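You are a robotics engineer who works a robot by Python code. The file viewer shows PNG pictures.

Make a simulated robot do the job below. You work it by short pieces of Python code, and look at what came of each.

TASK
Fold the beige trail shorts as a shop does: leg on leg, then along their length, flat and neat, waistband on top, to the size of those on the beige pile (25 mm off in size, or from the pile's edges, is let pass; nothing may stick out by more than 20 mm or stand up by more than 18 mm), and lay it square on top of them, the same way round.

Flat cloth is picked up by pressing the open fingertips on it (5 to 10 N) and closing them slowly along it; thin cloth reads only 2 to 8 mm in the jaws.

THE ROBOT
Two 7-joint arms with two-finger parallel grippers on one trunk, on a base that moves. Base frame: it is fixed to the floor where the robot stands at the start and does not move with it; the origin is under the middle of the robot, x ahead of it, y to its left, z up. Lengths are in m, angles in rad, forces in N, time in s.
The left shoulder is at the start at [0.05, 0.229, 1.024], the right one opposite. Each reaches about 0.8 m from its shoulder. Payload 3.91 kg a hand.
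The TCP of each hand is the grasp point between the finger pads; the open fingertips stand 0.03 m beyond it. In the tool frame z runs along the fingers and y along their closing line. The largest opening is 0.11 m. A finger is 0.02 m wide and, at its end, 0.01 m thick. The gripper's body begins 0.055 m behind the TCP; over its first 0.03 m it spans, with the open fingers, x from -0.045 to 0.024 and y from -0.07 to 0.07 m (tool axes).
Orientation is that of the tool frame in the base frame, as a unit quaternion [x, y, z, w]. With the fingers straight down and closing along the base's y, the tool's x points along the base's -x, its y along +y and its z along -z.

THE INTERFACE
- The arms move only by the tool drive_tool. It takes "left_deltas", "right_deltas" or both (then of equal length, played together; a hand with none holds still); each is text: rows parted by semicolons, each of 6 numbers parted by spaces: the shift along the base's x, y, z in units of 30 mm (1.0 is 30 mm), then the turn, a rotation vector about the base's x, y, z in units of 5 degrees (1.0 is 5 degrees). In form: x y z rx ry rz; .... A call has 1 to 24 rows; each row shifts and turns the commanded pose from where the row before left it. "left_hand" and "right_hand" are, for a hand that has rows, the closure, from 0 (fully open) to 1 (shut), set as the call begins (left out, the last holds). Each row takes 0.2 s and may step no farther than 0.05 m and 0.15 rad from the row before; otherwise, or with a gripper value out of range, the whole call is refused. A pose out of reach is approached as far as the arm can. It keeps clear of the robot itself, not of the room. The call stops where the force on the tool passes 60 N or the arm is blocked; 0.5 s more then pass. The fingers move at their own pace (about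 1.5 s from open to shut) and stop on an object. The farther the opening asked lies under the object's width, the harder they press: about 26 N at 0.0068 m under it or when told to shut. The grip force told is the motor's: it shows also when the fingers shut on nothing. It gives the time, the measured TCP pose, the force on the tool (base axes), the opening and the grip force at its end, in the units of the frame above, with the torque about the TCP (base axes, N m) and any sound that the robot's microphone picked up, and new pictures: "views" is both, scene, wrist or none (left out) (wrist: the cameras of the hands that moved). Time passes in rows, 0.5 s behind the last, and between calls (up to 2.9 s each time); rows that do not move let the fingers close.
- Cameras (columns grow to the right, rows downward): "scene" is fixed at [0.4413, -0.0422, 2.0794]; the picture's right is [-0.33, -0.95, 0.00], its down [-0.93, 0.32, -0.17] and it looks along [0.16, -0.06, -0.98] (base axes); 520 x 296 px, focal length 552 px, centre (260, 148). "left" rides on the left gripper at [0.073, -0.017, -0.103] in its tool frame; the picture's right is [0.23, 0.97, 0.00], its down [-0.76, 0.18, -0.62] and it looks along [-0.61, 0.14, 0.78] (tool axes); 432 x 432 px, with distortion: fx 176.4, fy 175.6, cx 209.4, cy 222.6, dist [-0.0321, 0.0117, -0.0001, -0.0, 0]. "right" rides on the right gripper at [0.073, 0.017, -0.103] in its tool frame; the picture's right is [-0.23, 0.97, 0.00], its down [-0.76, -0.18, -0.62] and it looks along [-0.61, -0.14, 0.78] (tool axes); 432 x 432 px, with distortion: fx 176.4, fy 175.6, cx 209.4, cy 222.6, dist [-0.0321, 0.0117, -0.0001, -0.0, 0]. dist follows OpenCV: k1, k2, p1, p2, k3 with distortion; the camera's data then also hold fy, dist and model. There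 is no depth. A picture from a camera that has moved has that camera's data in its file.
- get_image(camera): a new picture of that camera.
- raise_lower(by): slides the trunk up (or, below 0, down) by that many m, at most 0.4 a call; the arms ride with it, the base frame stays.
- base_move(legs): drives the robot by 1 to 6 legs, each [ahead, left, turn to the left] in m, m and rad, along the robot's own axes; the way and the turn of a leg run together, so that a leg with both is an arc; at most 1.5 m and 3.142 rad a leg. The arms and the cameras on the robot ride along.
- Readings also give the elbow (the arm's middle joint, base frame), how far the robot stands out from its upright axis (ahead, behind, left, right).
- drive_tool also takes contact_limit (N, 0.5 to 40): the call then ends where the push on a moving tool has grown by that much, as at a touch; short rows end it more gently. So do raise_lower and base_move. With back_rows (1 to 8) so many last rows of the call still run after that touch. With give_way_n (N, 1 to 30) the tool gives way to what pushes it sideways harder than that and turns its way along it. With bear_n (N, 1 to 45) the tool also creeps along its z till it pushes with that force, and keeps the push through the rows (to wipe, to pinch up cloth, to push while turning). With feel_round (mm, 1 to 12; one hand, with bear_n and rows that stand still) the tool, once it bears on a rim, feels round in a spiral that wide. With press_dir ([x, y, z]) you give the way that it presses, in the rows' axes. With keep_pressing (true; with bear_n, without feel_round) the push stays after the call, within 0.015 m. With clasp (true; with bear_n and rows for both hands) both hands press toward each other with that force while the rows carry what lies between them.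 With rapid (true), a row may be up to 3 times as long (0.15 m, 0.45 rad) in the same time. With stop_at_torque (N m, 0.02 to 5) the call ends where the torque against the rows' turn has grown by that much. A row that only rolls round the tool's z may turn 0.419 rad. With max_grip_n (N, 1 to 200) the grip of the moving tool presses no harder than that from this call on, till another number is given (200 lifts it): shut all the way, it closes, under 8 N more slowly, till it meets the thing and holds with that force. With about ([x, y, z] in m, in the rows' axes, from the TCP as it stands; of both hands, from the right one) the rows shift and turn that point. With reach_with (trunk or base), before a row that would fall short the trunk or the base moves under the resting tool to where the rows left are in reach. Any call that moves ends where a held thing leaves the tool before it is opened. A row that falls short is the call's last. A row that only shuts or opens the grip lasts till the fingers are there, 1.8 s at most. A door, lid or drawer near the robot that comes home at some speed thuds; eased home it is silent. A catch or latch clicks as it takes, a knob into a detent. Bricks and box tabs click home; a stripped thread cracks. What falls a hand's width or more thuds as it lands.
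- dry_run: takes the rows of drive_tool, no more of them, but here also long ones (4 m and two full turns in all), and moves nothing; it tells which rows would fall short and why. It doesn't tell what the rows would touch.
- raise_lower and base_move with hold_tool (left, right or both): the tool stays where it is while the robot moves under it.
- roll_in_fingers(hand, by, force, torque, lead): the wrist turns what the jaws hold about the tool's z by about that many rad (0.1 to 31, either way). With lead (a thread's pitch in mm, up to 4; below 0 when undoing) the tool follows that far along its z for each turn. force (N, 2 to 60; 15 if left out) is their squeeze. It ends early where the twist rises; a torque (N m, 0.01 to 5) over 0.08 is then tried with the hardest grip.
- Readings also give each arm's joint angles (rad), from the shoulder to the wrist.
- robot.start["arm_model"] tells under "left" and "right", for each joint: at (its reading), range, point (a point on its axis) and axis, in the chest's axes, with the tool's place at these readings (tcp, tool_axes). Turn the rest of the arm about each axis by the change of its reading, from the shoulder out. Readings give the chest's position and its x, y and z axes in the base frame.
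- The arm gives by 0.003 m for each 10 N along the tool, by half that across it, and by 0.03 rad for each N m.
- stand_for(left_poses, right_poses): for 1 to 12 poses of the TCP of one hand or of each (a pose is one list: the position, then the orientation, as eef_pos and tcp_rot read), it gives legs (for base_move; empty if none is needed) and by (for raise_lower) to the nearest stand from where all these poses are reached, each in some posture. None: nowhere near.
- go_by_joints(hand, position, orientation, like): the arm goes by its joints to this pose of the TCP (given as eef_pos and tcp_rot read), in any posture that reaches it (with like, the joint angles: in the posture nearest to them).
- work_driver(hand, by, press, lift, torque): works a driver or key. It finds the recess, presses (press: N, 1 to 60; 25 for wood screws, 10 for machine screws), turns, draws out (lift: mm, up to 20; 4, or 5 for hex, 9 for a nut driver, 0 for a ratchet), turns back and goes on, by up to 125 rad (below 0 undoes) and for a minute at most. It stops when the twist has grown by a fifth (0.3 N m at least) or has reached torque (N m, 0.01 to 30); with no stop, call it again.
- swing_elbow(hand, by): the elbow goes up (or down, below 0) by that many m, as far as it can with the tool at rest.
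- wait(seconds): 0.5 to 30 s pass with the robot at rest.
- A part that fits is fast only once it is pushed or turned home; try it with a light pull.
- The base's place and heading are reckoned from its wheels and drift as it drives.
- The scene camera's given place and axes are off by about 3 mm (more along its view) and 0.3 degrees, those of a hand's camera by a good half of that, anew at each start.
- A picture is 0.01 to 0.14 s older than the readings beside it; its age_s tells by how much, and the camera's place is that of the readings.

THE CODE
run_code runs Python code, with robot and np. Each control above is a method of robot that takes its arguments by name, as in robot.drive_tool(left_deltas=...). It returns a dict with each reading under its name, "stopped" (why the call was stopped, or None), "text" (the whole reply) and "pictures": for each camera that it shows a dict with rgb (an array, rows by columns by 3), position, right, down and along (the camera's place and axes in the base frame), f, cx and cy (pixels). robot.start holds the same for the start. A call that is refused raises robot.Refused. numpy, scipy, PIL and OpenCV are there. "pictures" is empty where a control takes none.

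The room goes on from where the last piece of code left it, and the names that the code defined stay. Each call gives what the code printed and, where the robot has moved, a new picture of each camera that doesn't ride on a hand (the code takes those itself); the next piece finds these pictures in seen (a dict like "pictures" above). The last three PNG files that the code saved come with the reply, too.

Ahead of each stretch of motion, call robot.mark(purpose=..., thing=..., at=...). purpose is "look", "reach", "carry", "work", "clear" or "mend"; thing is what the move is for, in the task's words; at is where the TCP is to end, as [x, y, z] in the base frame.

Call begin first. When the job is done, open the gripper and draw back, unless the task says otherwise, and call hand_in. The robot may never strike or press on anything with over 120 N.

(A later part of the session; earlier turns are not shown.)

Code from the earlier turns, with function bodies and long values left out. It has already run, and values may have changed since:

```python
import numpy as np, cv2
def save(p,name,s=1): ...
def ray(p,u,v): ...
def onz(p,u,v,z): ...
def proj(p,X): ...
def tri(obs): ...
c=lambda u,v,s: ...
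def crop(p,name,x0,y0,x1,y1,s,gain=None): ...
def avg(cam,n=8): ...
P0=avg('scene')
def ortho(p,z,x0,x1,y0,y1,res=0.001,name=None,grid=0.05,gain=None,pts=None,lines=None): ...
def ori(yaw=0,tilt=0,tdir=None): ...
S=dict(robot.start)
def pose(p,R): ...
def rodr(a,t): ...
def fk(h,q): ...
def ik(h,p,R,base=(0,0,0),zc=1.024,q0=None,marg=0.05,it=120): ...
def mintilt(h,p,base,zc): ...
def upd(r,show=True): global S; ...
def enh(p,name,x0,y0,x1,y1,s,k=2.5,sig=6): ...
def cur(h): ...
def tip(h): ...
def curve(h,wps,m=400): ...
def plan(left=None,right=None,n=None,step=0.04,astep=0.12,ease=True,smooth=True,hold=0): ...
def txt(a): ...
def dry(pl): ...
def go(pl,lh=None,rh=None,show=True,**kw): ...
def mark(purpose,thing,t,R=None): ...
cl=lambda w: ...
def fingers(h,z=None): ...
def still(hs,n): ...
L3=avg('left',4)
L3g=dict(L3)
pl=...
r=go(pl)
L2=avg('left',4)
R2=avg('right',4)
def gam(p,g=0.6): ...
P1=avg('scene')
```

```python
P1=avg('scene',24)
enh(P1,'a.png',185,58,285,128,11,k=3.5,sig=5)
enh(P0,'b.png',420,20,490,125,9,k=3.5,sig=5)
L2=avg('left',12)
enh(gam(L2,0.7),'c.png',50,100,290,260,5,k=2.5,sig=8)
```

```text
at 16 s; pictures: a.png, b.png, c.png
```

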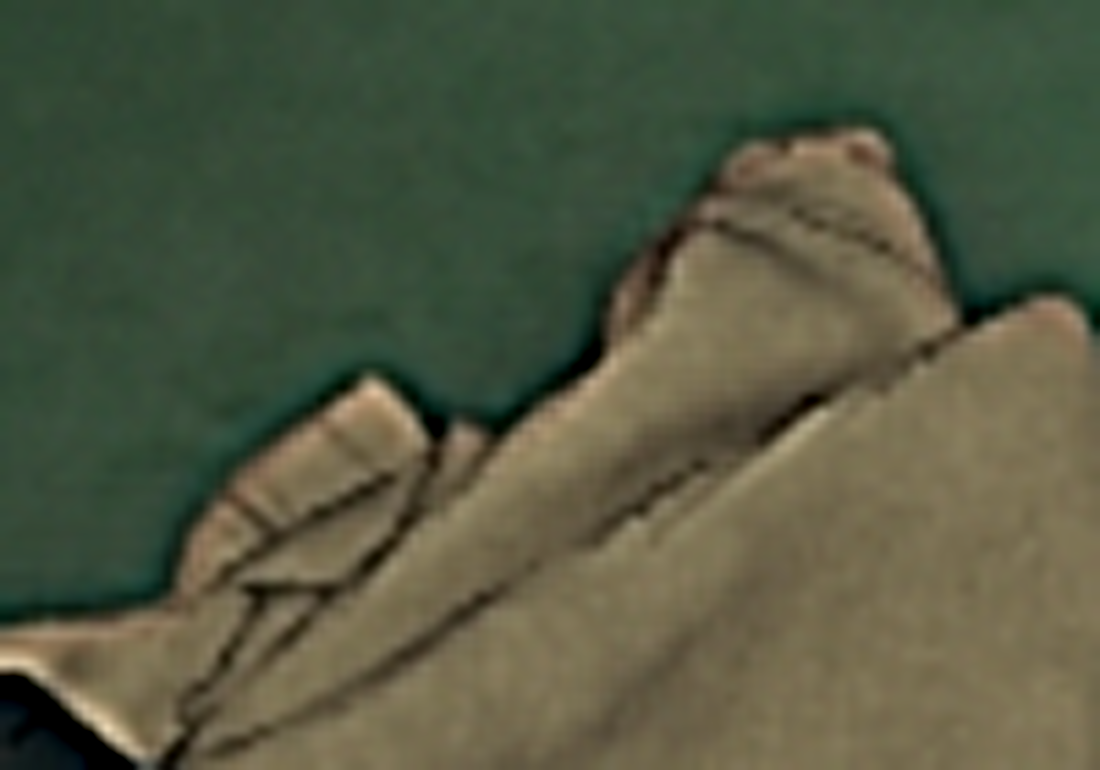

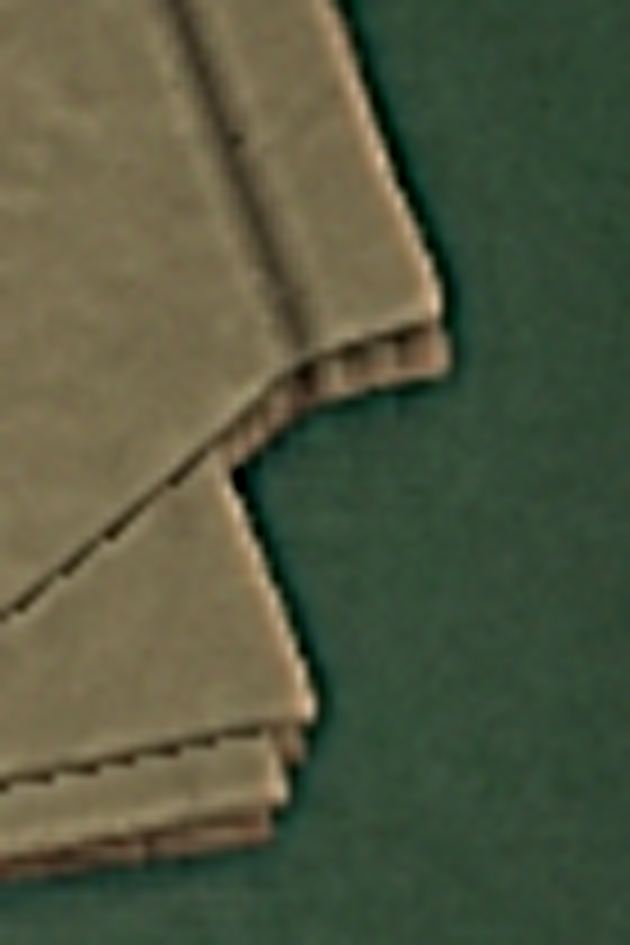

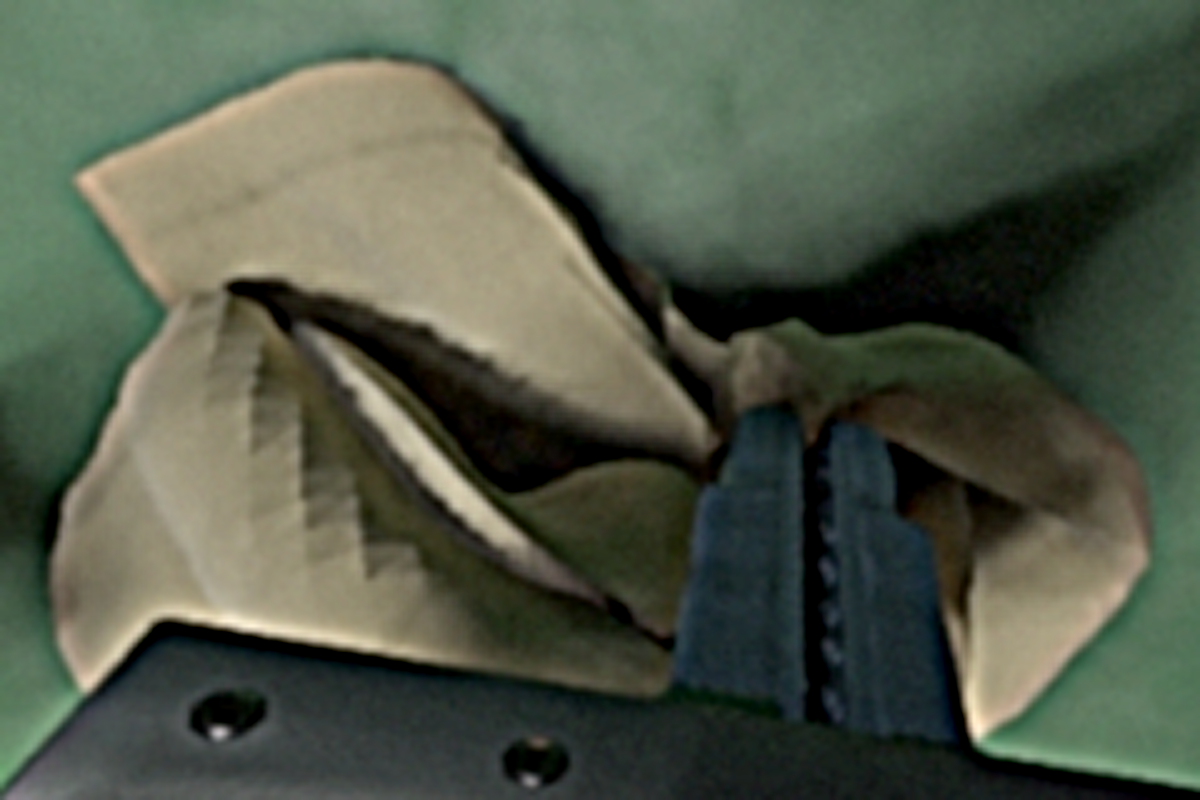

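```python
def basepose():
    cp=S['chest position']; return (cp[0],cp[1],S['robot x, y, heading'][2]),cp[2]
def wfk(h,q):
    b,zc=basepose(); Rb=rodr([0,0,1],b[2]); o=np.array([b[0],b[1],zc]); P,Q,pts,_=fk(h,q)
    return Rb@P+o,Rb@Q,pts@Rb.T+o
def tcp_of(t,R): return np.array(t)-0.03*R.apply([0,0,1])
b,zc=basepose()
qn=np.array(S['right_joint angles']); print(wfk('right',qn)[0])
print('to A in this posture:'); dry(plan(right=[([0.65,-0.18,0.93],ori(0)),([0.80,-0.06,0.88],ori(10,10,20))]))
for st,tg in [([0.59,-0.19,0.865],[0.7,-0.2,1.0]),([0.56,-0.32,0.96],[0.62,-0.33,0.98]),([0.55,-0.40,0.96],[0.60,-0.38,0.98]),([0.55,-0.35,0.96],[0.68,-0.27,0.98]),([0.52,-0.45,0.96],[0.7,-0.25,0.98])]:
    qs,e1,_=ik('right',tcp_of(st,ori(0)),ori(0),b,zc,q0=qn,marg=0)
    for q0 in ([2.0,0.8,-1.9,1.8,-1.2,1.4,-2.1],[1.6,1.0,-1.4,1.8,-1.4,1.6,-2.1]):
        qt,e2,el=ik('right',tcp_of(tg,ori(0)),ori(0),b,zc,q0=q0)
        path=np.array([wfk('right',qs+(qt-qs)*s)[0] for s in np.linspace(0,1,21)])
        a,bb=path[0],path[-1]; t=np.clip((path-a)@(bb-a)/((bb-a)@(bb-a)),0,1); dev=np.linalg.norm(path-a-t[:,None]*(bb-a),axis=1)
        print(st,tg,round(e1,4),round(e2,4),qs.round(2),qt.round(2),'dev',dev.max().round(3),'zmin',path[:,2].min().round(3),'ymin',path[:,1].min().round(2))
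```

```text
[ 0.59317512 -0.18737761  0.89475269]
to A in this posture:
rows 9
right hand would fall short: row 2, 3, 4, 5, 6, 7, 8, 9 (row 2: joint 1, 2 at its end (1 is at the shoulder); short by 0.041 m and 0.0 rad; another posture of the arm reaches the last pose; with reach_with the robot looks for a place from which the rows are in reach)
[0.59, -0.19, 0.865] [0.7, -0.2, 1.0] 0.0 0.0002 [-1.15  2.55  1.28  1.93 -1.26  1.41 -1.88] [ 2.11  0.38 -1.81  1.25 -1.09  1.7  -2.3 ] dev 0.371 zmin 0.88 ymin -0.56
[0.59, -0.19, 0.865] [0.7, -0.2, 1.0] 0.0 0.0 [-1.15  2.55  1.28  1.93 -1.26  1.41 -1.88] [ 1.87  0.39 -1.4   1.25 -1.39  1.92 -2.22] dev 0.39 zmin 0.881 ymin -0.58
[0.56, -0.32, 0.96] [0.62, -0.33, 0.98] 0.0001 0.0 [-0.93  2.15  1.33  2.01 -1.13  1.71 -2.14] [ 2.21  0.88 -1.85  1.73 -1.14  1.72 -2.31] dev 0.169 zmin 0.947 ymin -0.49
[0.56, -0.32, 0.96] [0.62, -0.33, 0.98] 0.0001 0.0 [-0.93  2.15  1.33  2.01 -1.13  1.71 -2.14] [ 1.83  0.88 -1.35  1.73 -1.32  1.96 -2.22] dev 0.185 zmin 0.949 ymin -0.5
[0.55, -0.4, 0.96] [0.6, -0.38, 0.98] 0.0 0.0 [-0.88  1.93  1.3   2.   -1.2   1.82 -2.34] [ 2.25  1.03 -1.87  1.79 -1.17  1.78 -2.39] dev 0.097 zmin 0.947 ymin -0.49
[0.55, -0.4, 0.96] [0.6, -0.38, 0.98] 0.0 0.0001 [-0.88  1.93  1.3   2.   -1.2   1.82 -2.34] [ 1.89  1.04 -1.41  1.79 -1.3   1.96 -2.32] dev 0.108 zmin 0.952 ymin -0.5
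[0.55, -0.35, 0.96] [0.68, -0.27, 0.98] 0.0 0.0 [-0.9   2.05  1.32  2.03 -1.14  1.75 -2.2 ] [ 2.12  0.61 -1.84  1.46 -1.13  1.68 -2.33] dev 0.146 zmin 0.92 ymin -0.49
[0.55, -0.35, 0.96] [0.68, -0.27, 0.98] 0.0 0.0 [-0.9   2.05  1.32  2.03 -1.14  1.75 -2.2 ] [ 1.82  0.62 -1.38  1.46 -1.39  1.92 -2.25] dev 0.168 zmin 0.918 ymin -0.51
[0.52, -0.45, 0.96] [0.7, -0.25, 0.98] 0.0 0.0001 [-0.83  1.75  1.3   2.03 -1.24  1.92 -2.46] [ 2.1   0.52 -1.84  1.34 -1.13  1.68 -2.36] dev 0.101 zmin 0.9 ymin -0.5
[0.52, -0.45, 0.96] [0.7, -0.25, 0.98] 0.0 0.0002 [-0.83  1.75  1.3   2.03 -1.24  1.92 -2.46] [ 1.83  0.53 -1.4   1.35 -1.41  1.91 -2.28] dev 0.112 zmin 0.896 ymin -0.52
at 16 s; pictures: scene
```

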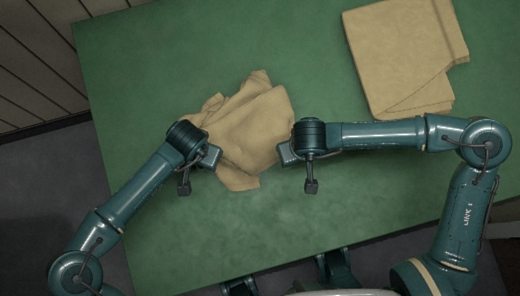

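```python
mark('reach','beige trail shorts',[0.68,-0.26,0.99])
r=go(plan(right=[([0.555,-0.335,0.97],ori(0))]))
p=tcp_of([0.68,-0.26,0.99],ori(0))
r=upd(robot.go_by_joints(hand='right',position=list(map(float,p)),orientation=list(map(float,ori(0).as_quat())),like=[2.1,0.6,-1.84,1.45,-1.13,1.68,-2.33]))
def notes(r):
    for l in r['text'].split('\n'):
        if not l.startswith(('time_s','left_','right_','trunk','robot x','stands','chest','left joints','right joints')): print('  NOTE',l)
notes(r)
```

```text
t 17.9 stop None base [0.1854, -0.0806, -0.001] chest z 1.0245
  left [0.6645, 0.0303, 0.8961] [0.344, 0.939, 0.0, -0.001] F [0.0, -0.5, -0.8] w 0.0032 g 6.1 elb [0.4949, 0.273, 1.1379] q [2.011, 0.475, -1.981, 1.614, -1.183, 1.372, -2.822]
  right [0.5548, -0.3354, 1.0003] [-0.003, 1.0, 0.001, 0.0] F [0.0, -0.2, 0.3] w 0.0356 g 0.0 elb [0.364, -0.5641, 1.147] q [-0.78, 2.126, 1.19, 2.004, -1.082, 1.684, -2.213]
t 24.1 stop None base [0.1854, -0.0806, -0.001] chest z 1.0249
  left [0.6646, 0.0303, 0.8961] [0.344, 0.939, 0.0, -0.001] F [-0.1, -0.4, -0.8] w 0.0032 g 5.7 elb [0.4949, 0.273, 1.1379] q [2.009, 0.475, -1.979, 1.616, -1.185, 1.372, -2.82]
  right [0.6803, -0.2599, 1.0196] [-0.001, 1.0, -0.001, 0.001] F [-0.1, 0.1, 0.2] w 0.0356 g 0.0 elb [0.4691, -0.4658, 1.155] q [2.091, 0.586, -1.768, 1.436, -1.161, 1.728, -2.307]
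at 24 s; pictures: scene
```

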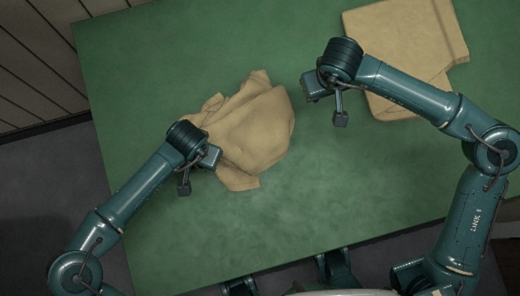

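```python
RA=ori(22,12)
mark('reach','beige trail shorts',[0.805,-0.052,0.88],RA)
pl=plan(right=[([0.77,-0.13,0.94],ori(16,9)),([0.805,-0.052,0.88],RA)])
dry(pl)
r=go(pl);notes(r)
R2=avg('right',8)
save(gam(R2,0.8),'a.png',2)
enh(gam(R2,0.8),'b.png',120,90,320,240,6,k=2.5,sig=8)
ortho(gam(R2,0.8),0.81,0.68,0.88,-0.22,0.06,res=0.0003,name='c.png',grid=0.02,lines=fingers('right'))
```

```text
rows 8
every row is in reach
t 26.2 stop None base [0.1854, -0.0806, -0.001] chest z 1.0249
  left [0.6645, 0.0303, 0.896] [0.344, 0.939, 0.0, -0.001] F [0.0, -0.4, -0.7] w 0.0032 g 5.8 elb [0.4949, 0.273, 1.1379] q [2.009, 0.475, -1.979, 1.616, -1.185, 1.372, -2.82]
  right [0.7986, -0.0544, 0.9099] [-0.19, 0.976, 0.021, 0.102] F [-0.7, -0.3, 0.0] w 0.0356 g 0.0 elb [0.535, -0.2669, 1.0819] q [1.77, -0.08, -1.744, 0.714, -1.377, 1.405, -2.742]
at 26 s; pictures: scene, a.png, b.png, c.png
```

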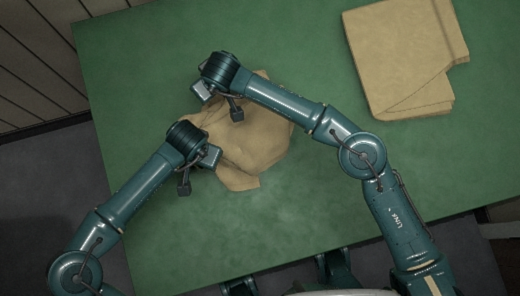

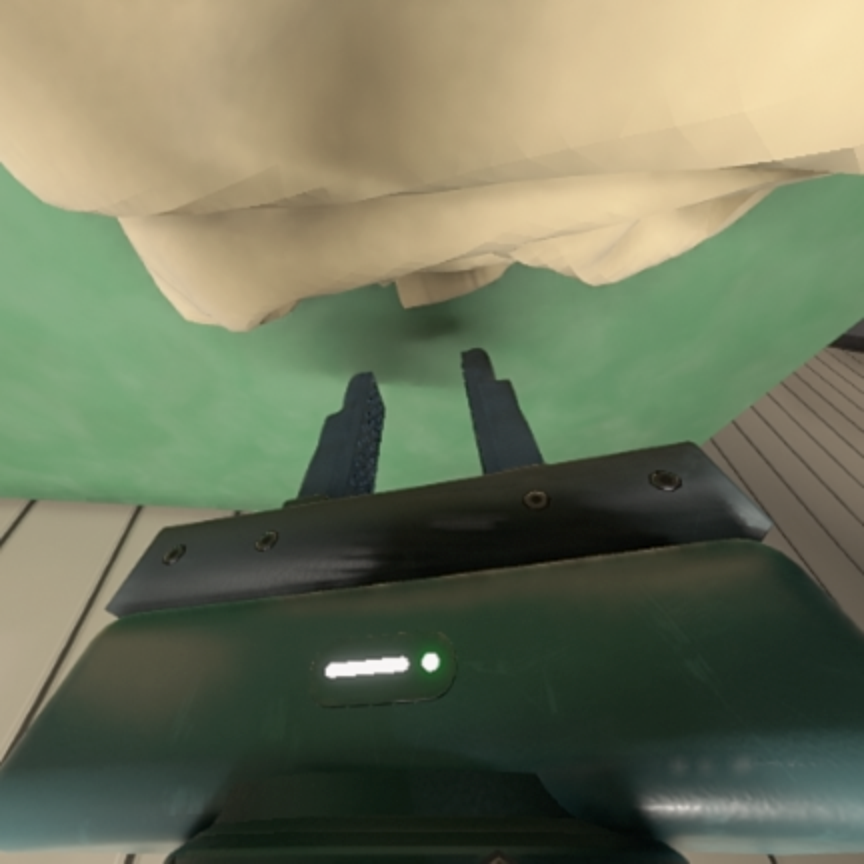

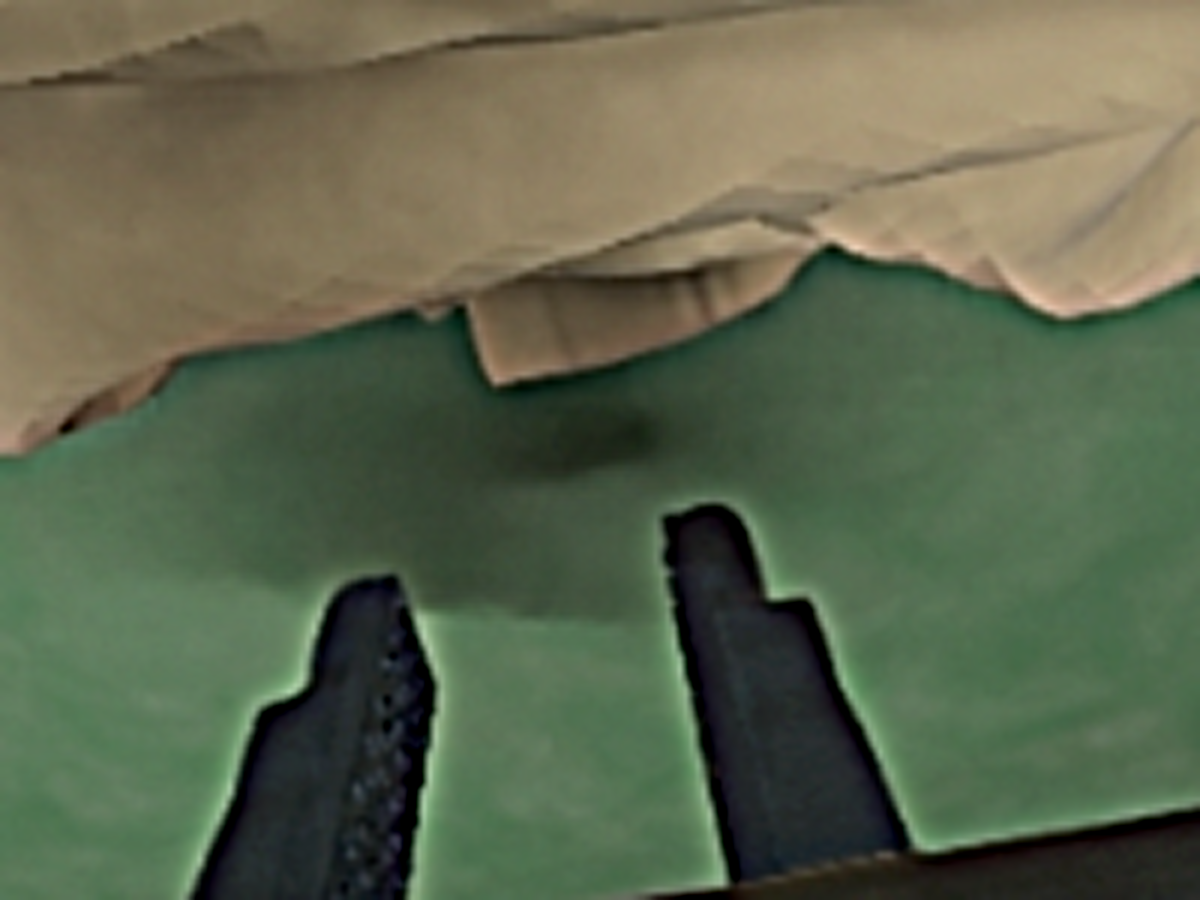

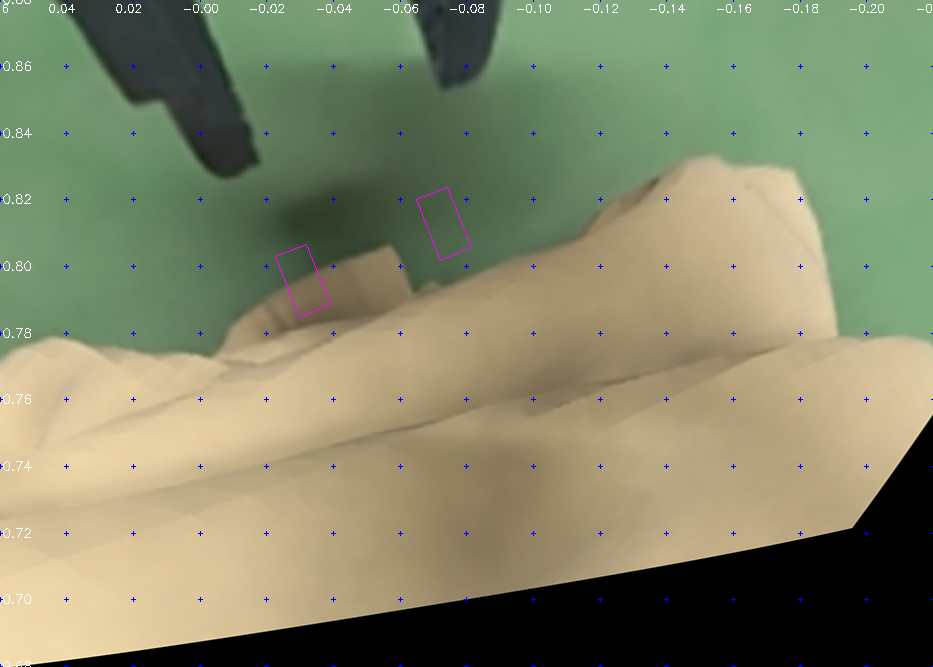

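```python
RA=ori(20,9)
tA=np.array([0.7955,-0.0375,0.80])
mark('reach','beige trail shorts',tA,RA)
r=go(plan(right=[(tA+[0.003,0,0.028],RA)],step=0.025),show=False);notes(r)
r=go(plan(right=[(tA+[0,0,-0.006],RA)],step=0.012,ease=False),contact_limit=5,show=False);notes(r)
print(tip('right'),S['right_contact_force'])
R3=avg('right',4);crop(gam(R3),'a.png',110,110,330,270,4)
```

```text
STOPPED stopped in row 3 (right hand): the force on the tool changed by as much as was asked; the commanded pose now lies on the row's line, as far along as the tool got
  NOTE stopped in row 3 (right hand): the force on the tool changed by as much as was asked; the commanded pose now lies on the row's line, as far along as the tool got
[ 0.79679222 -0.03718053  0.80586749] [-0.4, -0.1, 2.0]
at 29 s; pictures: scene, a.png
```

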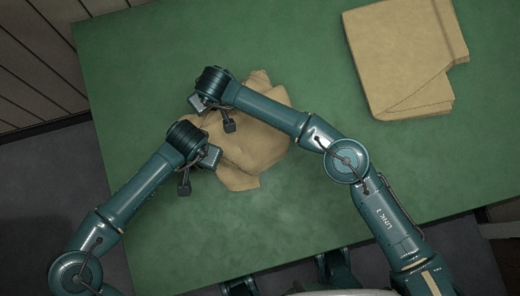

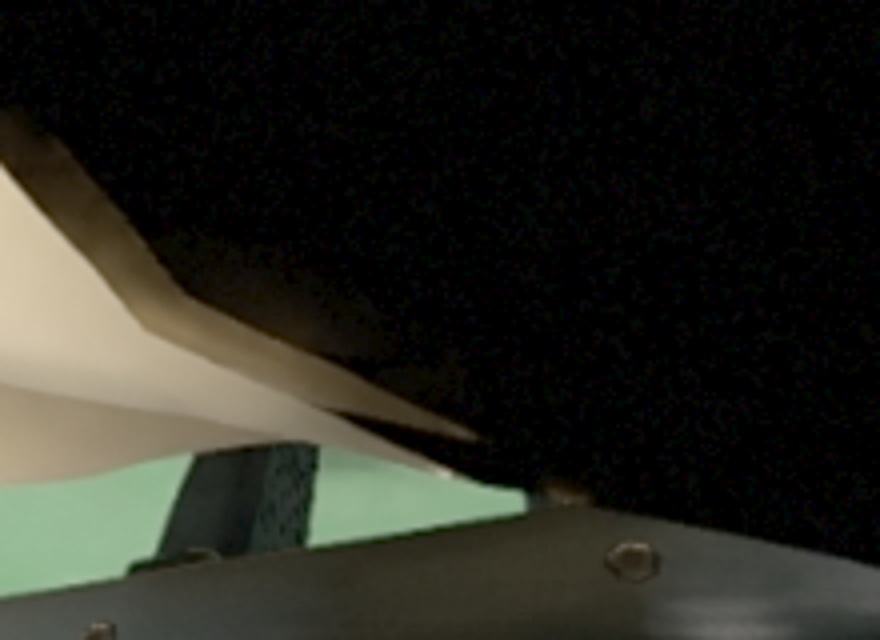

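```python
def pinch(hs,f=7,pre=3):
    if pre: go(still(hs,pre),bear_n=f,show=False)
    r=go(still(hs,4),lh=1.0 if 'left' in hs else None,rh=1.0 if 'right' in hs else None,bear_n=f);notes(r)
    return r
mark('work','beige trail shorts',tip('right'),RA)
r=pinch(['right'])
R3=avg('right',4);save(gam(R3),'a.png',2)
L3=avg('left',4);save(gam(L3),'b.png',2)
```

```text
t 35.8 stop None base [0.1854, -0.0806, -0.001] chest z 1.0249
  left [0.6642, 0.0303, 0.8963] [0.344, 0.939, 0.0, 0.0] F [0.1, -0.3, -0.8] w 0.0032 g 6.3 elb [0.4949, 0.273, 1.1379] q [2.009, 0.475, -1.979, 1.616, -1.185, 1.372, -2.82]
  right [0.7924, -0.0385, 0.8351] [-0.173, 0.982, 0.016, 0.078] F [-0.6, 0.0, 7.2] w 0.0068 g 3.9 elb [0.536, -0.2438, 1.0411] q [1.639, -0.155, -1.784, 0.632, -1.412, 1.347, -2.712]
at 36 s; pictures: scene, a.png, b.png
```

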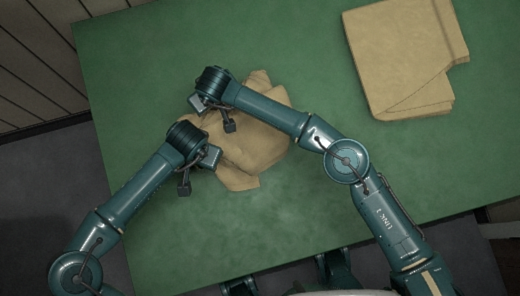

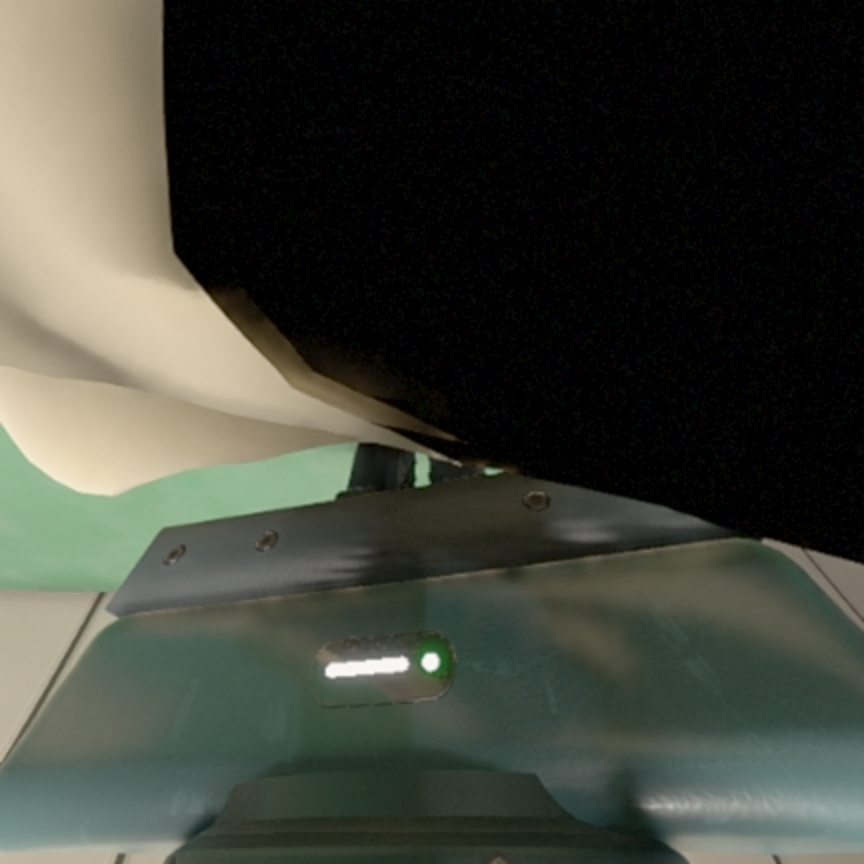

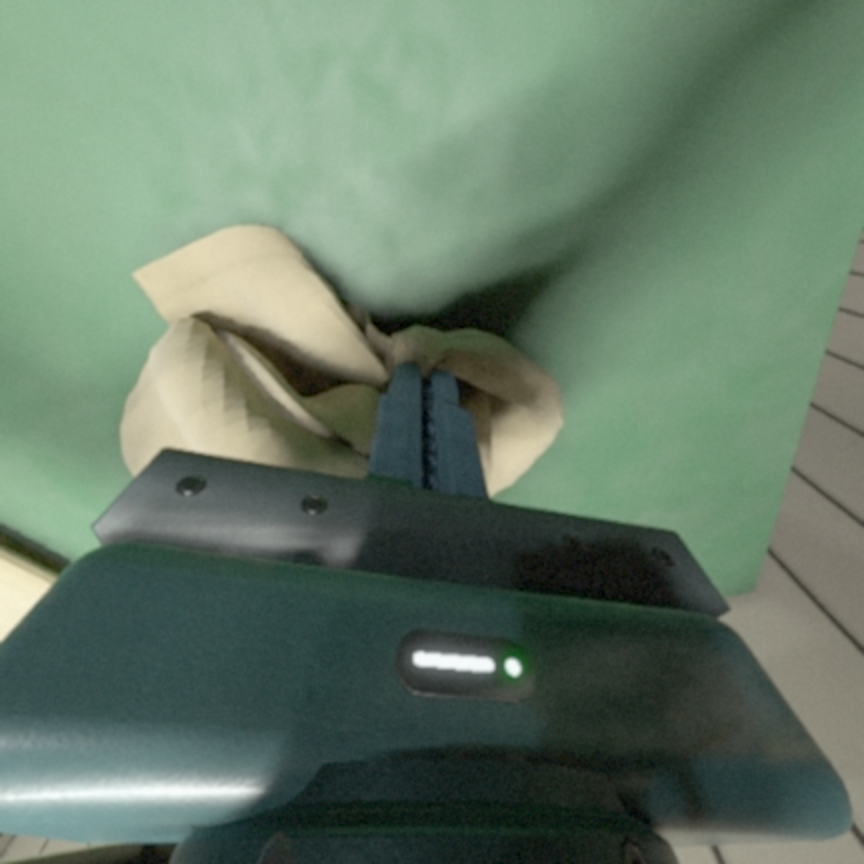

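```python
mark('work','beige trail shorts',[0.70,-0.24,1.10],ori(5,20))
pl=plan(left=[([0.665,0.035,0.92],ori(-32,3)),([0.67,0.07,1.02],ori(-18,12)),([0.67,0.10,1.10],ori(-5,20))],
        right=[([0.797,-0.04,0.88],ori(20,12)),([0.76,-0.14,1.02],ori(12,18)),([0.70,-0.24,1.10],ori(5,20))],step=0.03)
dry(pl)
r=go(pl,lh=1.0,rh=1.0);notes(r)
R3=avg('right',4);save(gam(R3,0.8),'a.png',2)
L3=avg('left',4);save(gam(L3,0.8),'b.png',2)
save(avg('scene',4),'c.png',3)
```

```text
rows 15
every row is in reach
t 39.4 stop stopped in row 15 (left hand): the held thing left the tool; the commanded pose is now the measured one base [0.1817, -0.0828, -0.003] chest z 1.0249
  left [0.6602, 0.1011, 1.1282] [0.044, 0.984, -0.008, 0.172] F [-0.6, -0.5, -0.5] w 0.0007 g 0.0 elb [0.404, 0.3209, 1.2192] q [2.447, 0.654, -1.881, 1.566, -1.136, 1.58, -2.37]
  right [0.6899, -0.2417, 1.1248] [-0.043, 0.985, 0.006, 0.169] F [-1.4, -0.3, -1.2] w 0.004 g 25.7 elb [0.4481, -0.461, 1.191] q [2.236, 0.569, -1.644, 1.433, -1.297, 1.689, -2.351]
STOPPED stopped in row 15 (left hand): the held thing left the tool; the commanded pose is now the measured one
  NOTE stopped in row 15 (left hand): the held thing left the tool; the commanded pose is now the measured one
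at 41 s; pictures: scene, a.png, b.png, c.png
```

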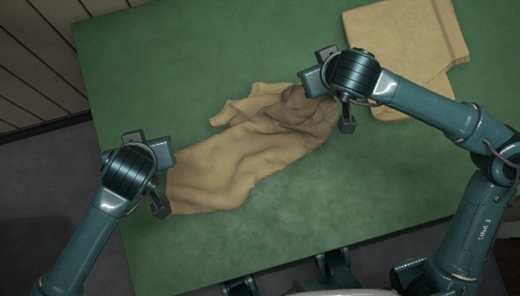

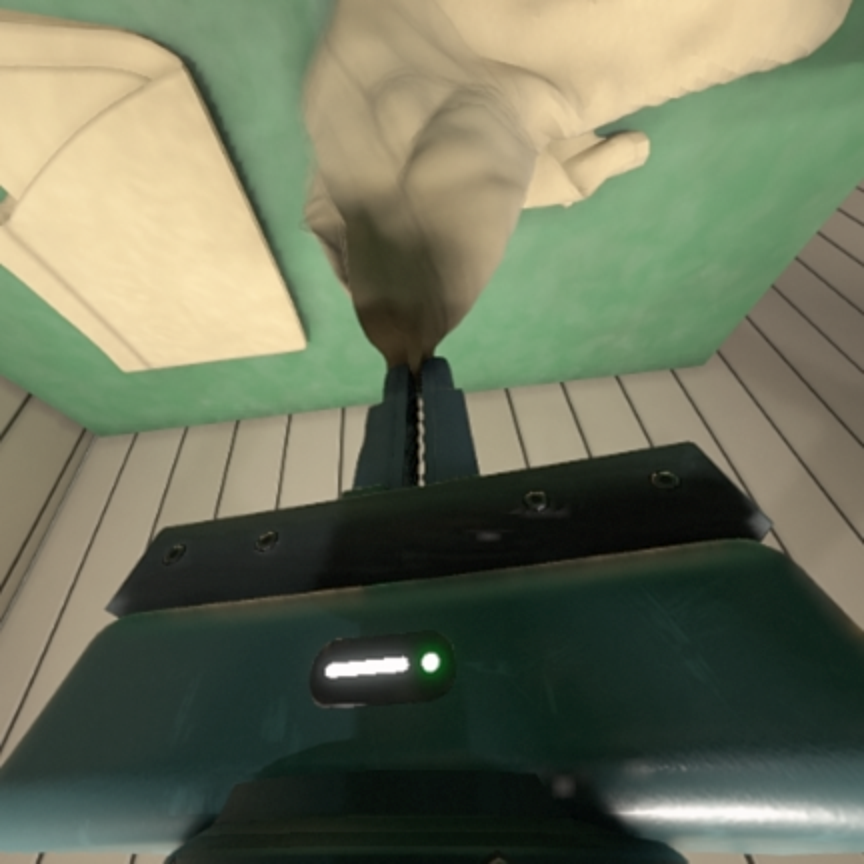

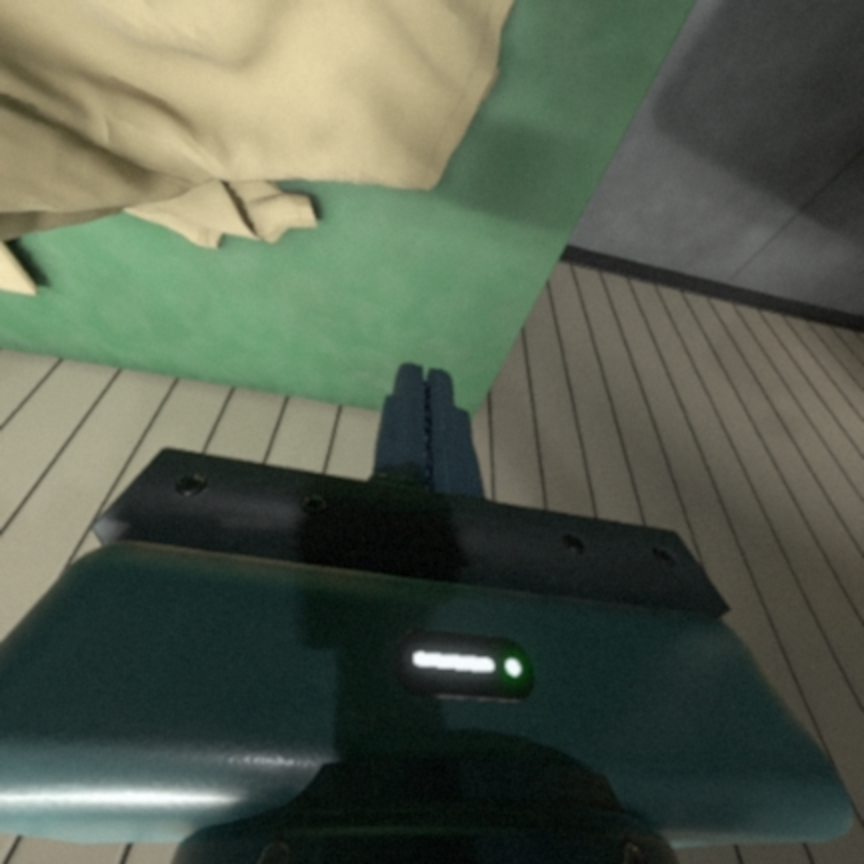

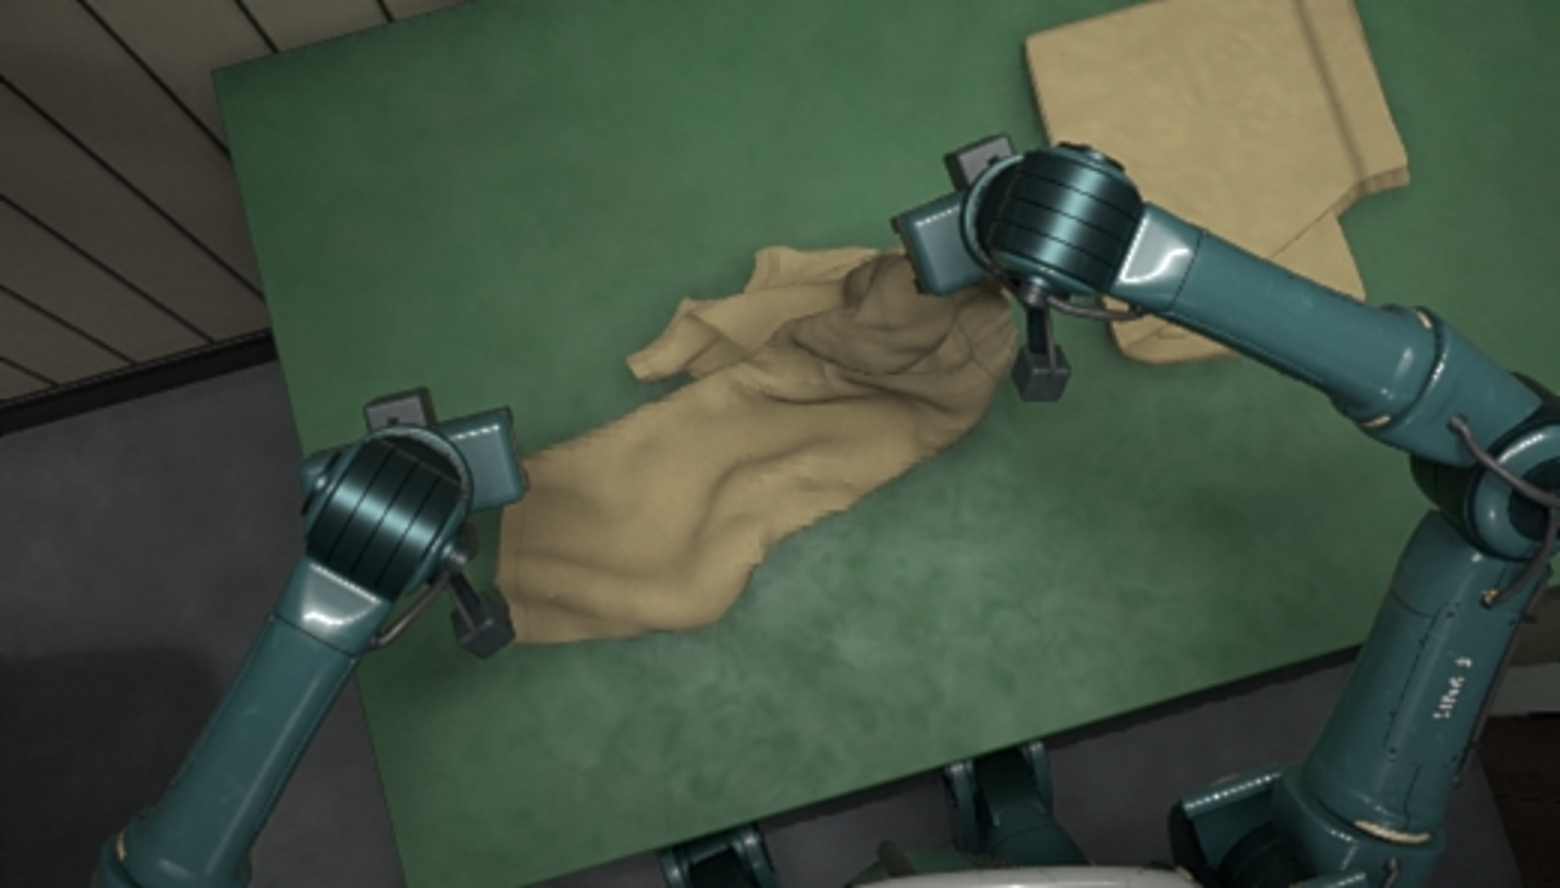

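```python
R3=avg('right',12);L3=avg('left',12);P2=avg('scene',16)
RP=R3
enh(P2,'a.png',150,70,350,225,6,k=2.5,sig=6)
enh(gam(L3,0.9),'b.png',0,0,260,140,5,k=2.5,sig=8)
enh(gam(R3,0.9),'c.png',140,0,432,200,5,k=2.5,sig=8)
```

```text
at 41 s; pictures: a.png, b.png, c.png
```

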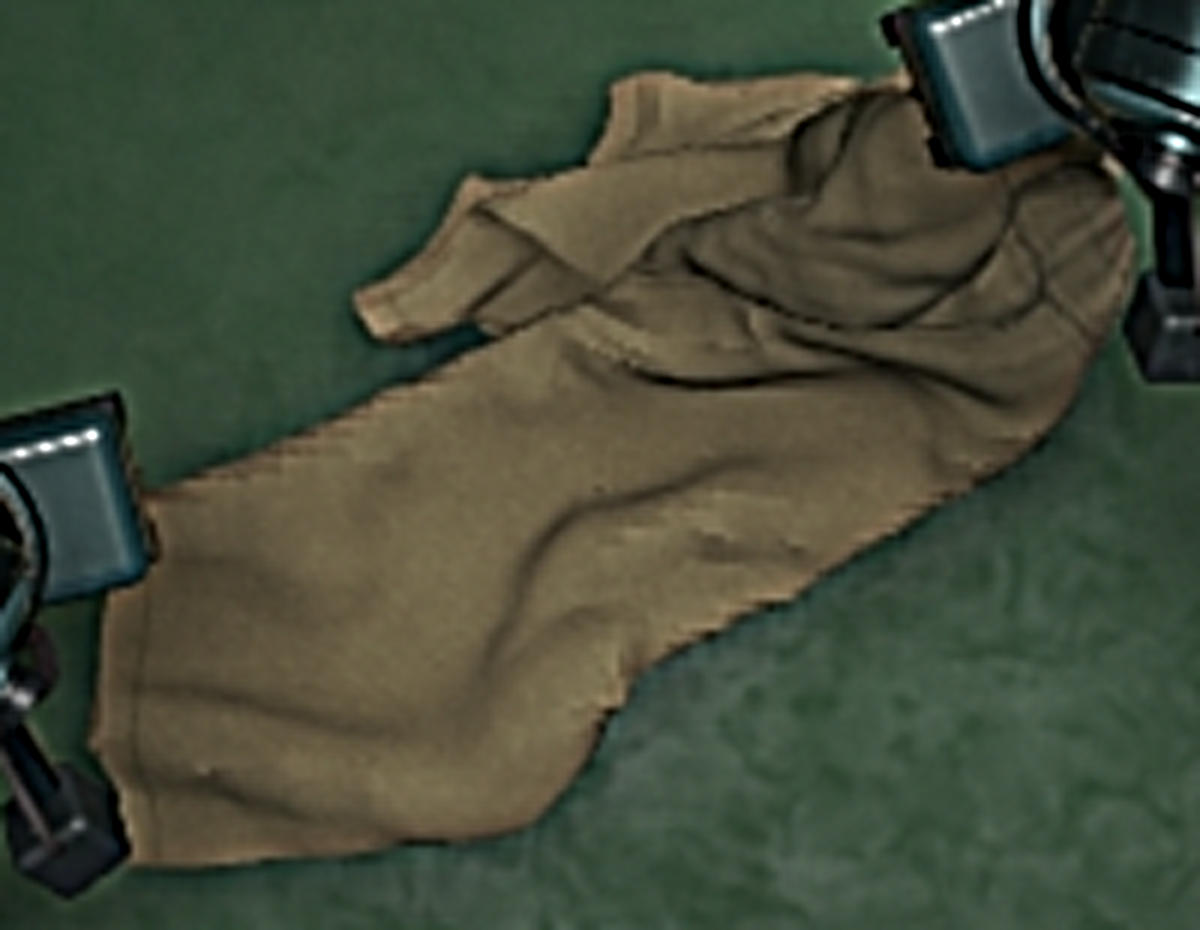

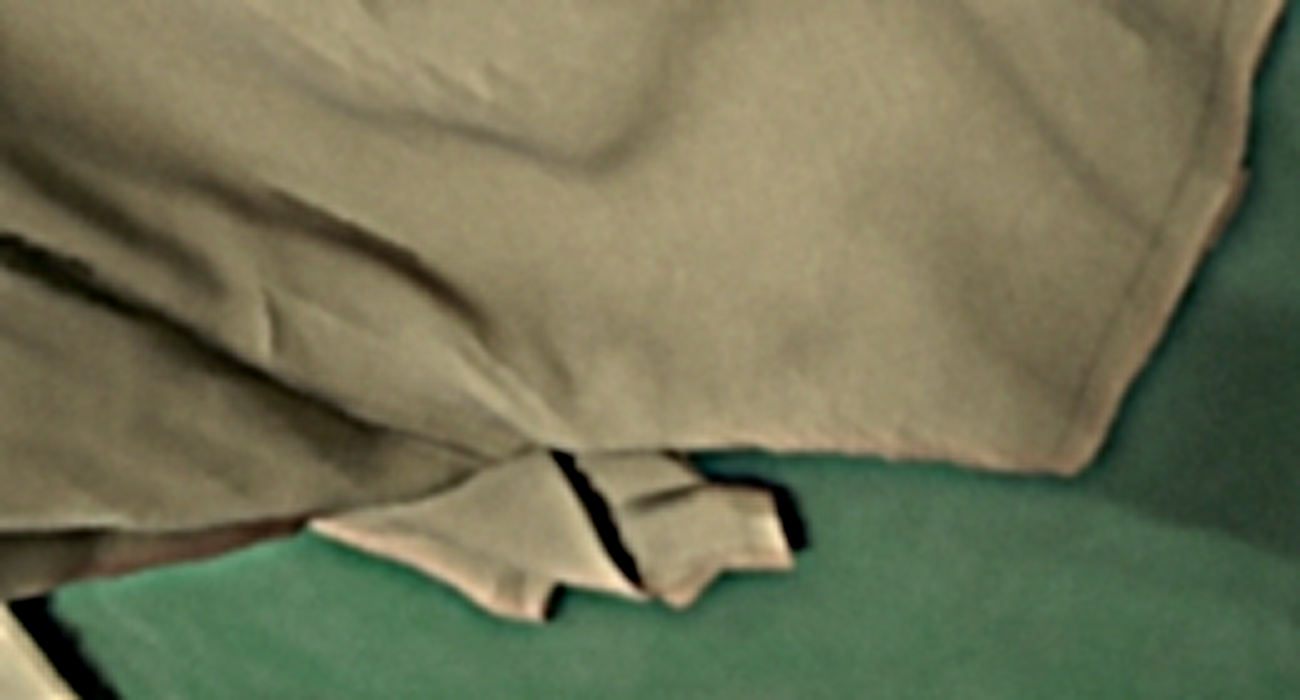

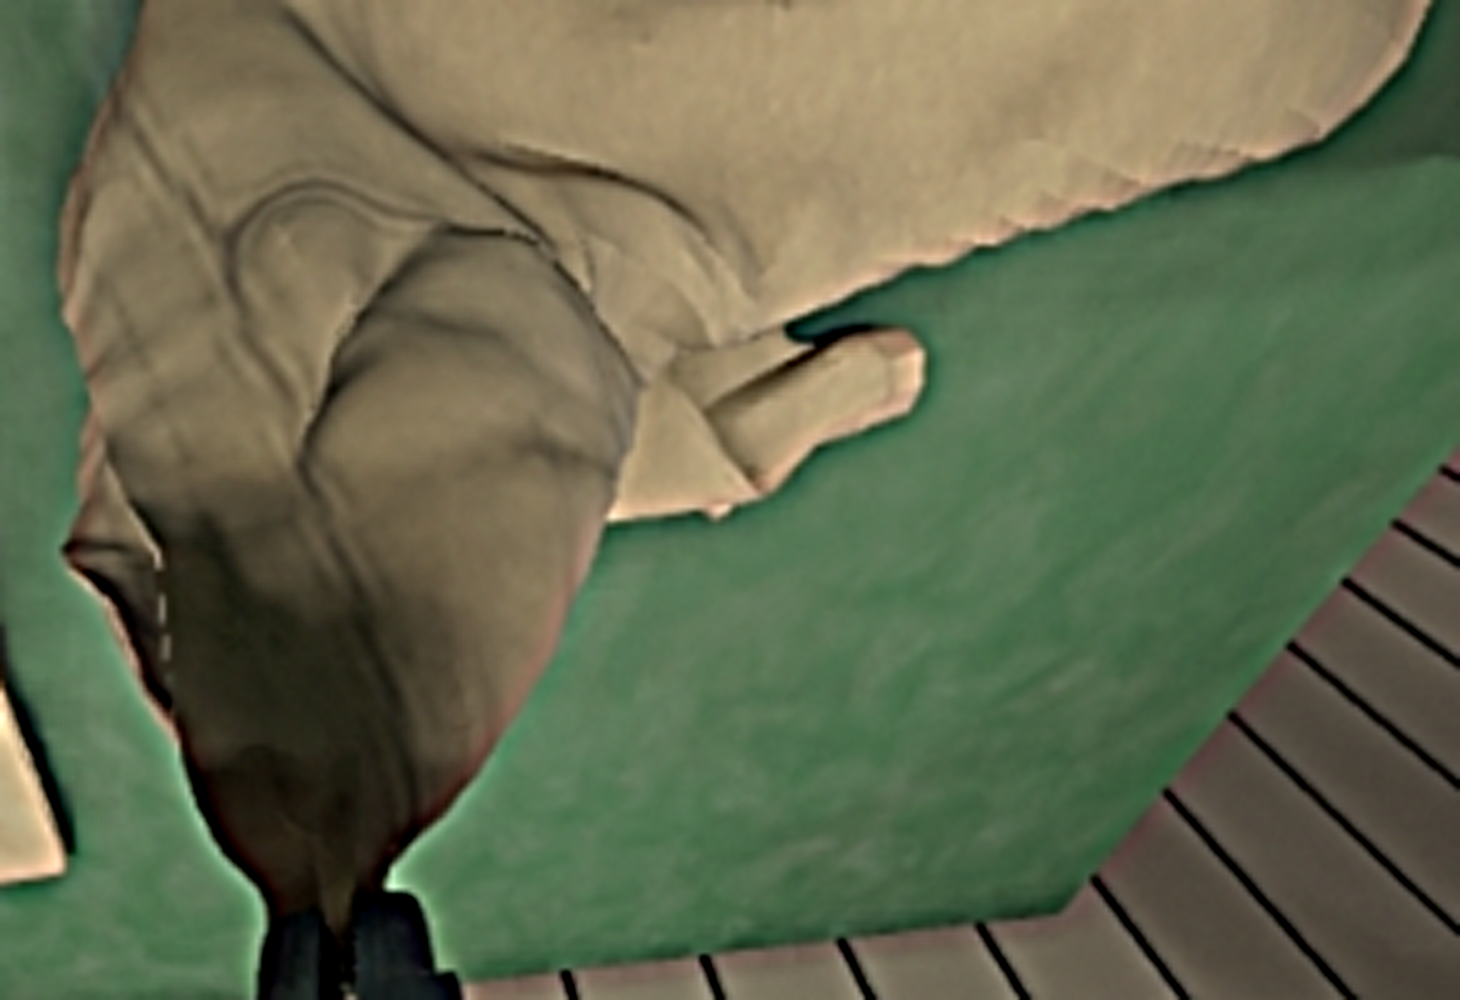

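```python
RL=ori(-42,28,-50)
mark('mend','beige trail shorts',[0.53,-0.10,0.96],RL)
pl=plan(left=[([0.53,-0.10,0.96],RL)])
dry(pl)
r=go(pl,lh=cl(0.04));notes(r)
L3=avg('left',8);save(gam(L3,0.8),'a.png',2)
enh(gam(L3,0.8),'b.png',70,40,330,240,5,k=2.5,sig=8)
ortho(RP,0.825,0.55,1.0,-0.75,-0.3,res=0.0005,name='c.png',grid=0.02)
```

```text
rows 9
every row is in reach
t 42.9 stop None base [0.1816, -0.0828, -0.003] chest z 1.0243
  left [0.5205, -0.0896, 0.9861] [0.346, 0.907, -0.116, 0.212] F [0.0, -0.7, -0.7] w 0.04 g 0.0 elb [0.4501, 0.2731, 1.209] q [2.292, 0.482, -1.768, 2.199, -1.33, 1.002, -2.138]
  right [0.69, -0.2418, 1.1246] [-0.043, 0.985, 0.006, 0.17] F [-1.4, -0.3, -1.2] w 0.004 g 25.8 elb [0.4481, -0.461, 1.191] q [2.236, 0.569, -1.642, 1.431, -1.297, 1.689, -2.353]
at 43 s; pictures: scene, a.png, b.png, c.png
```

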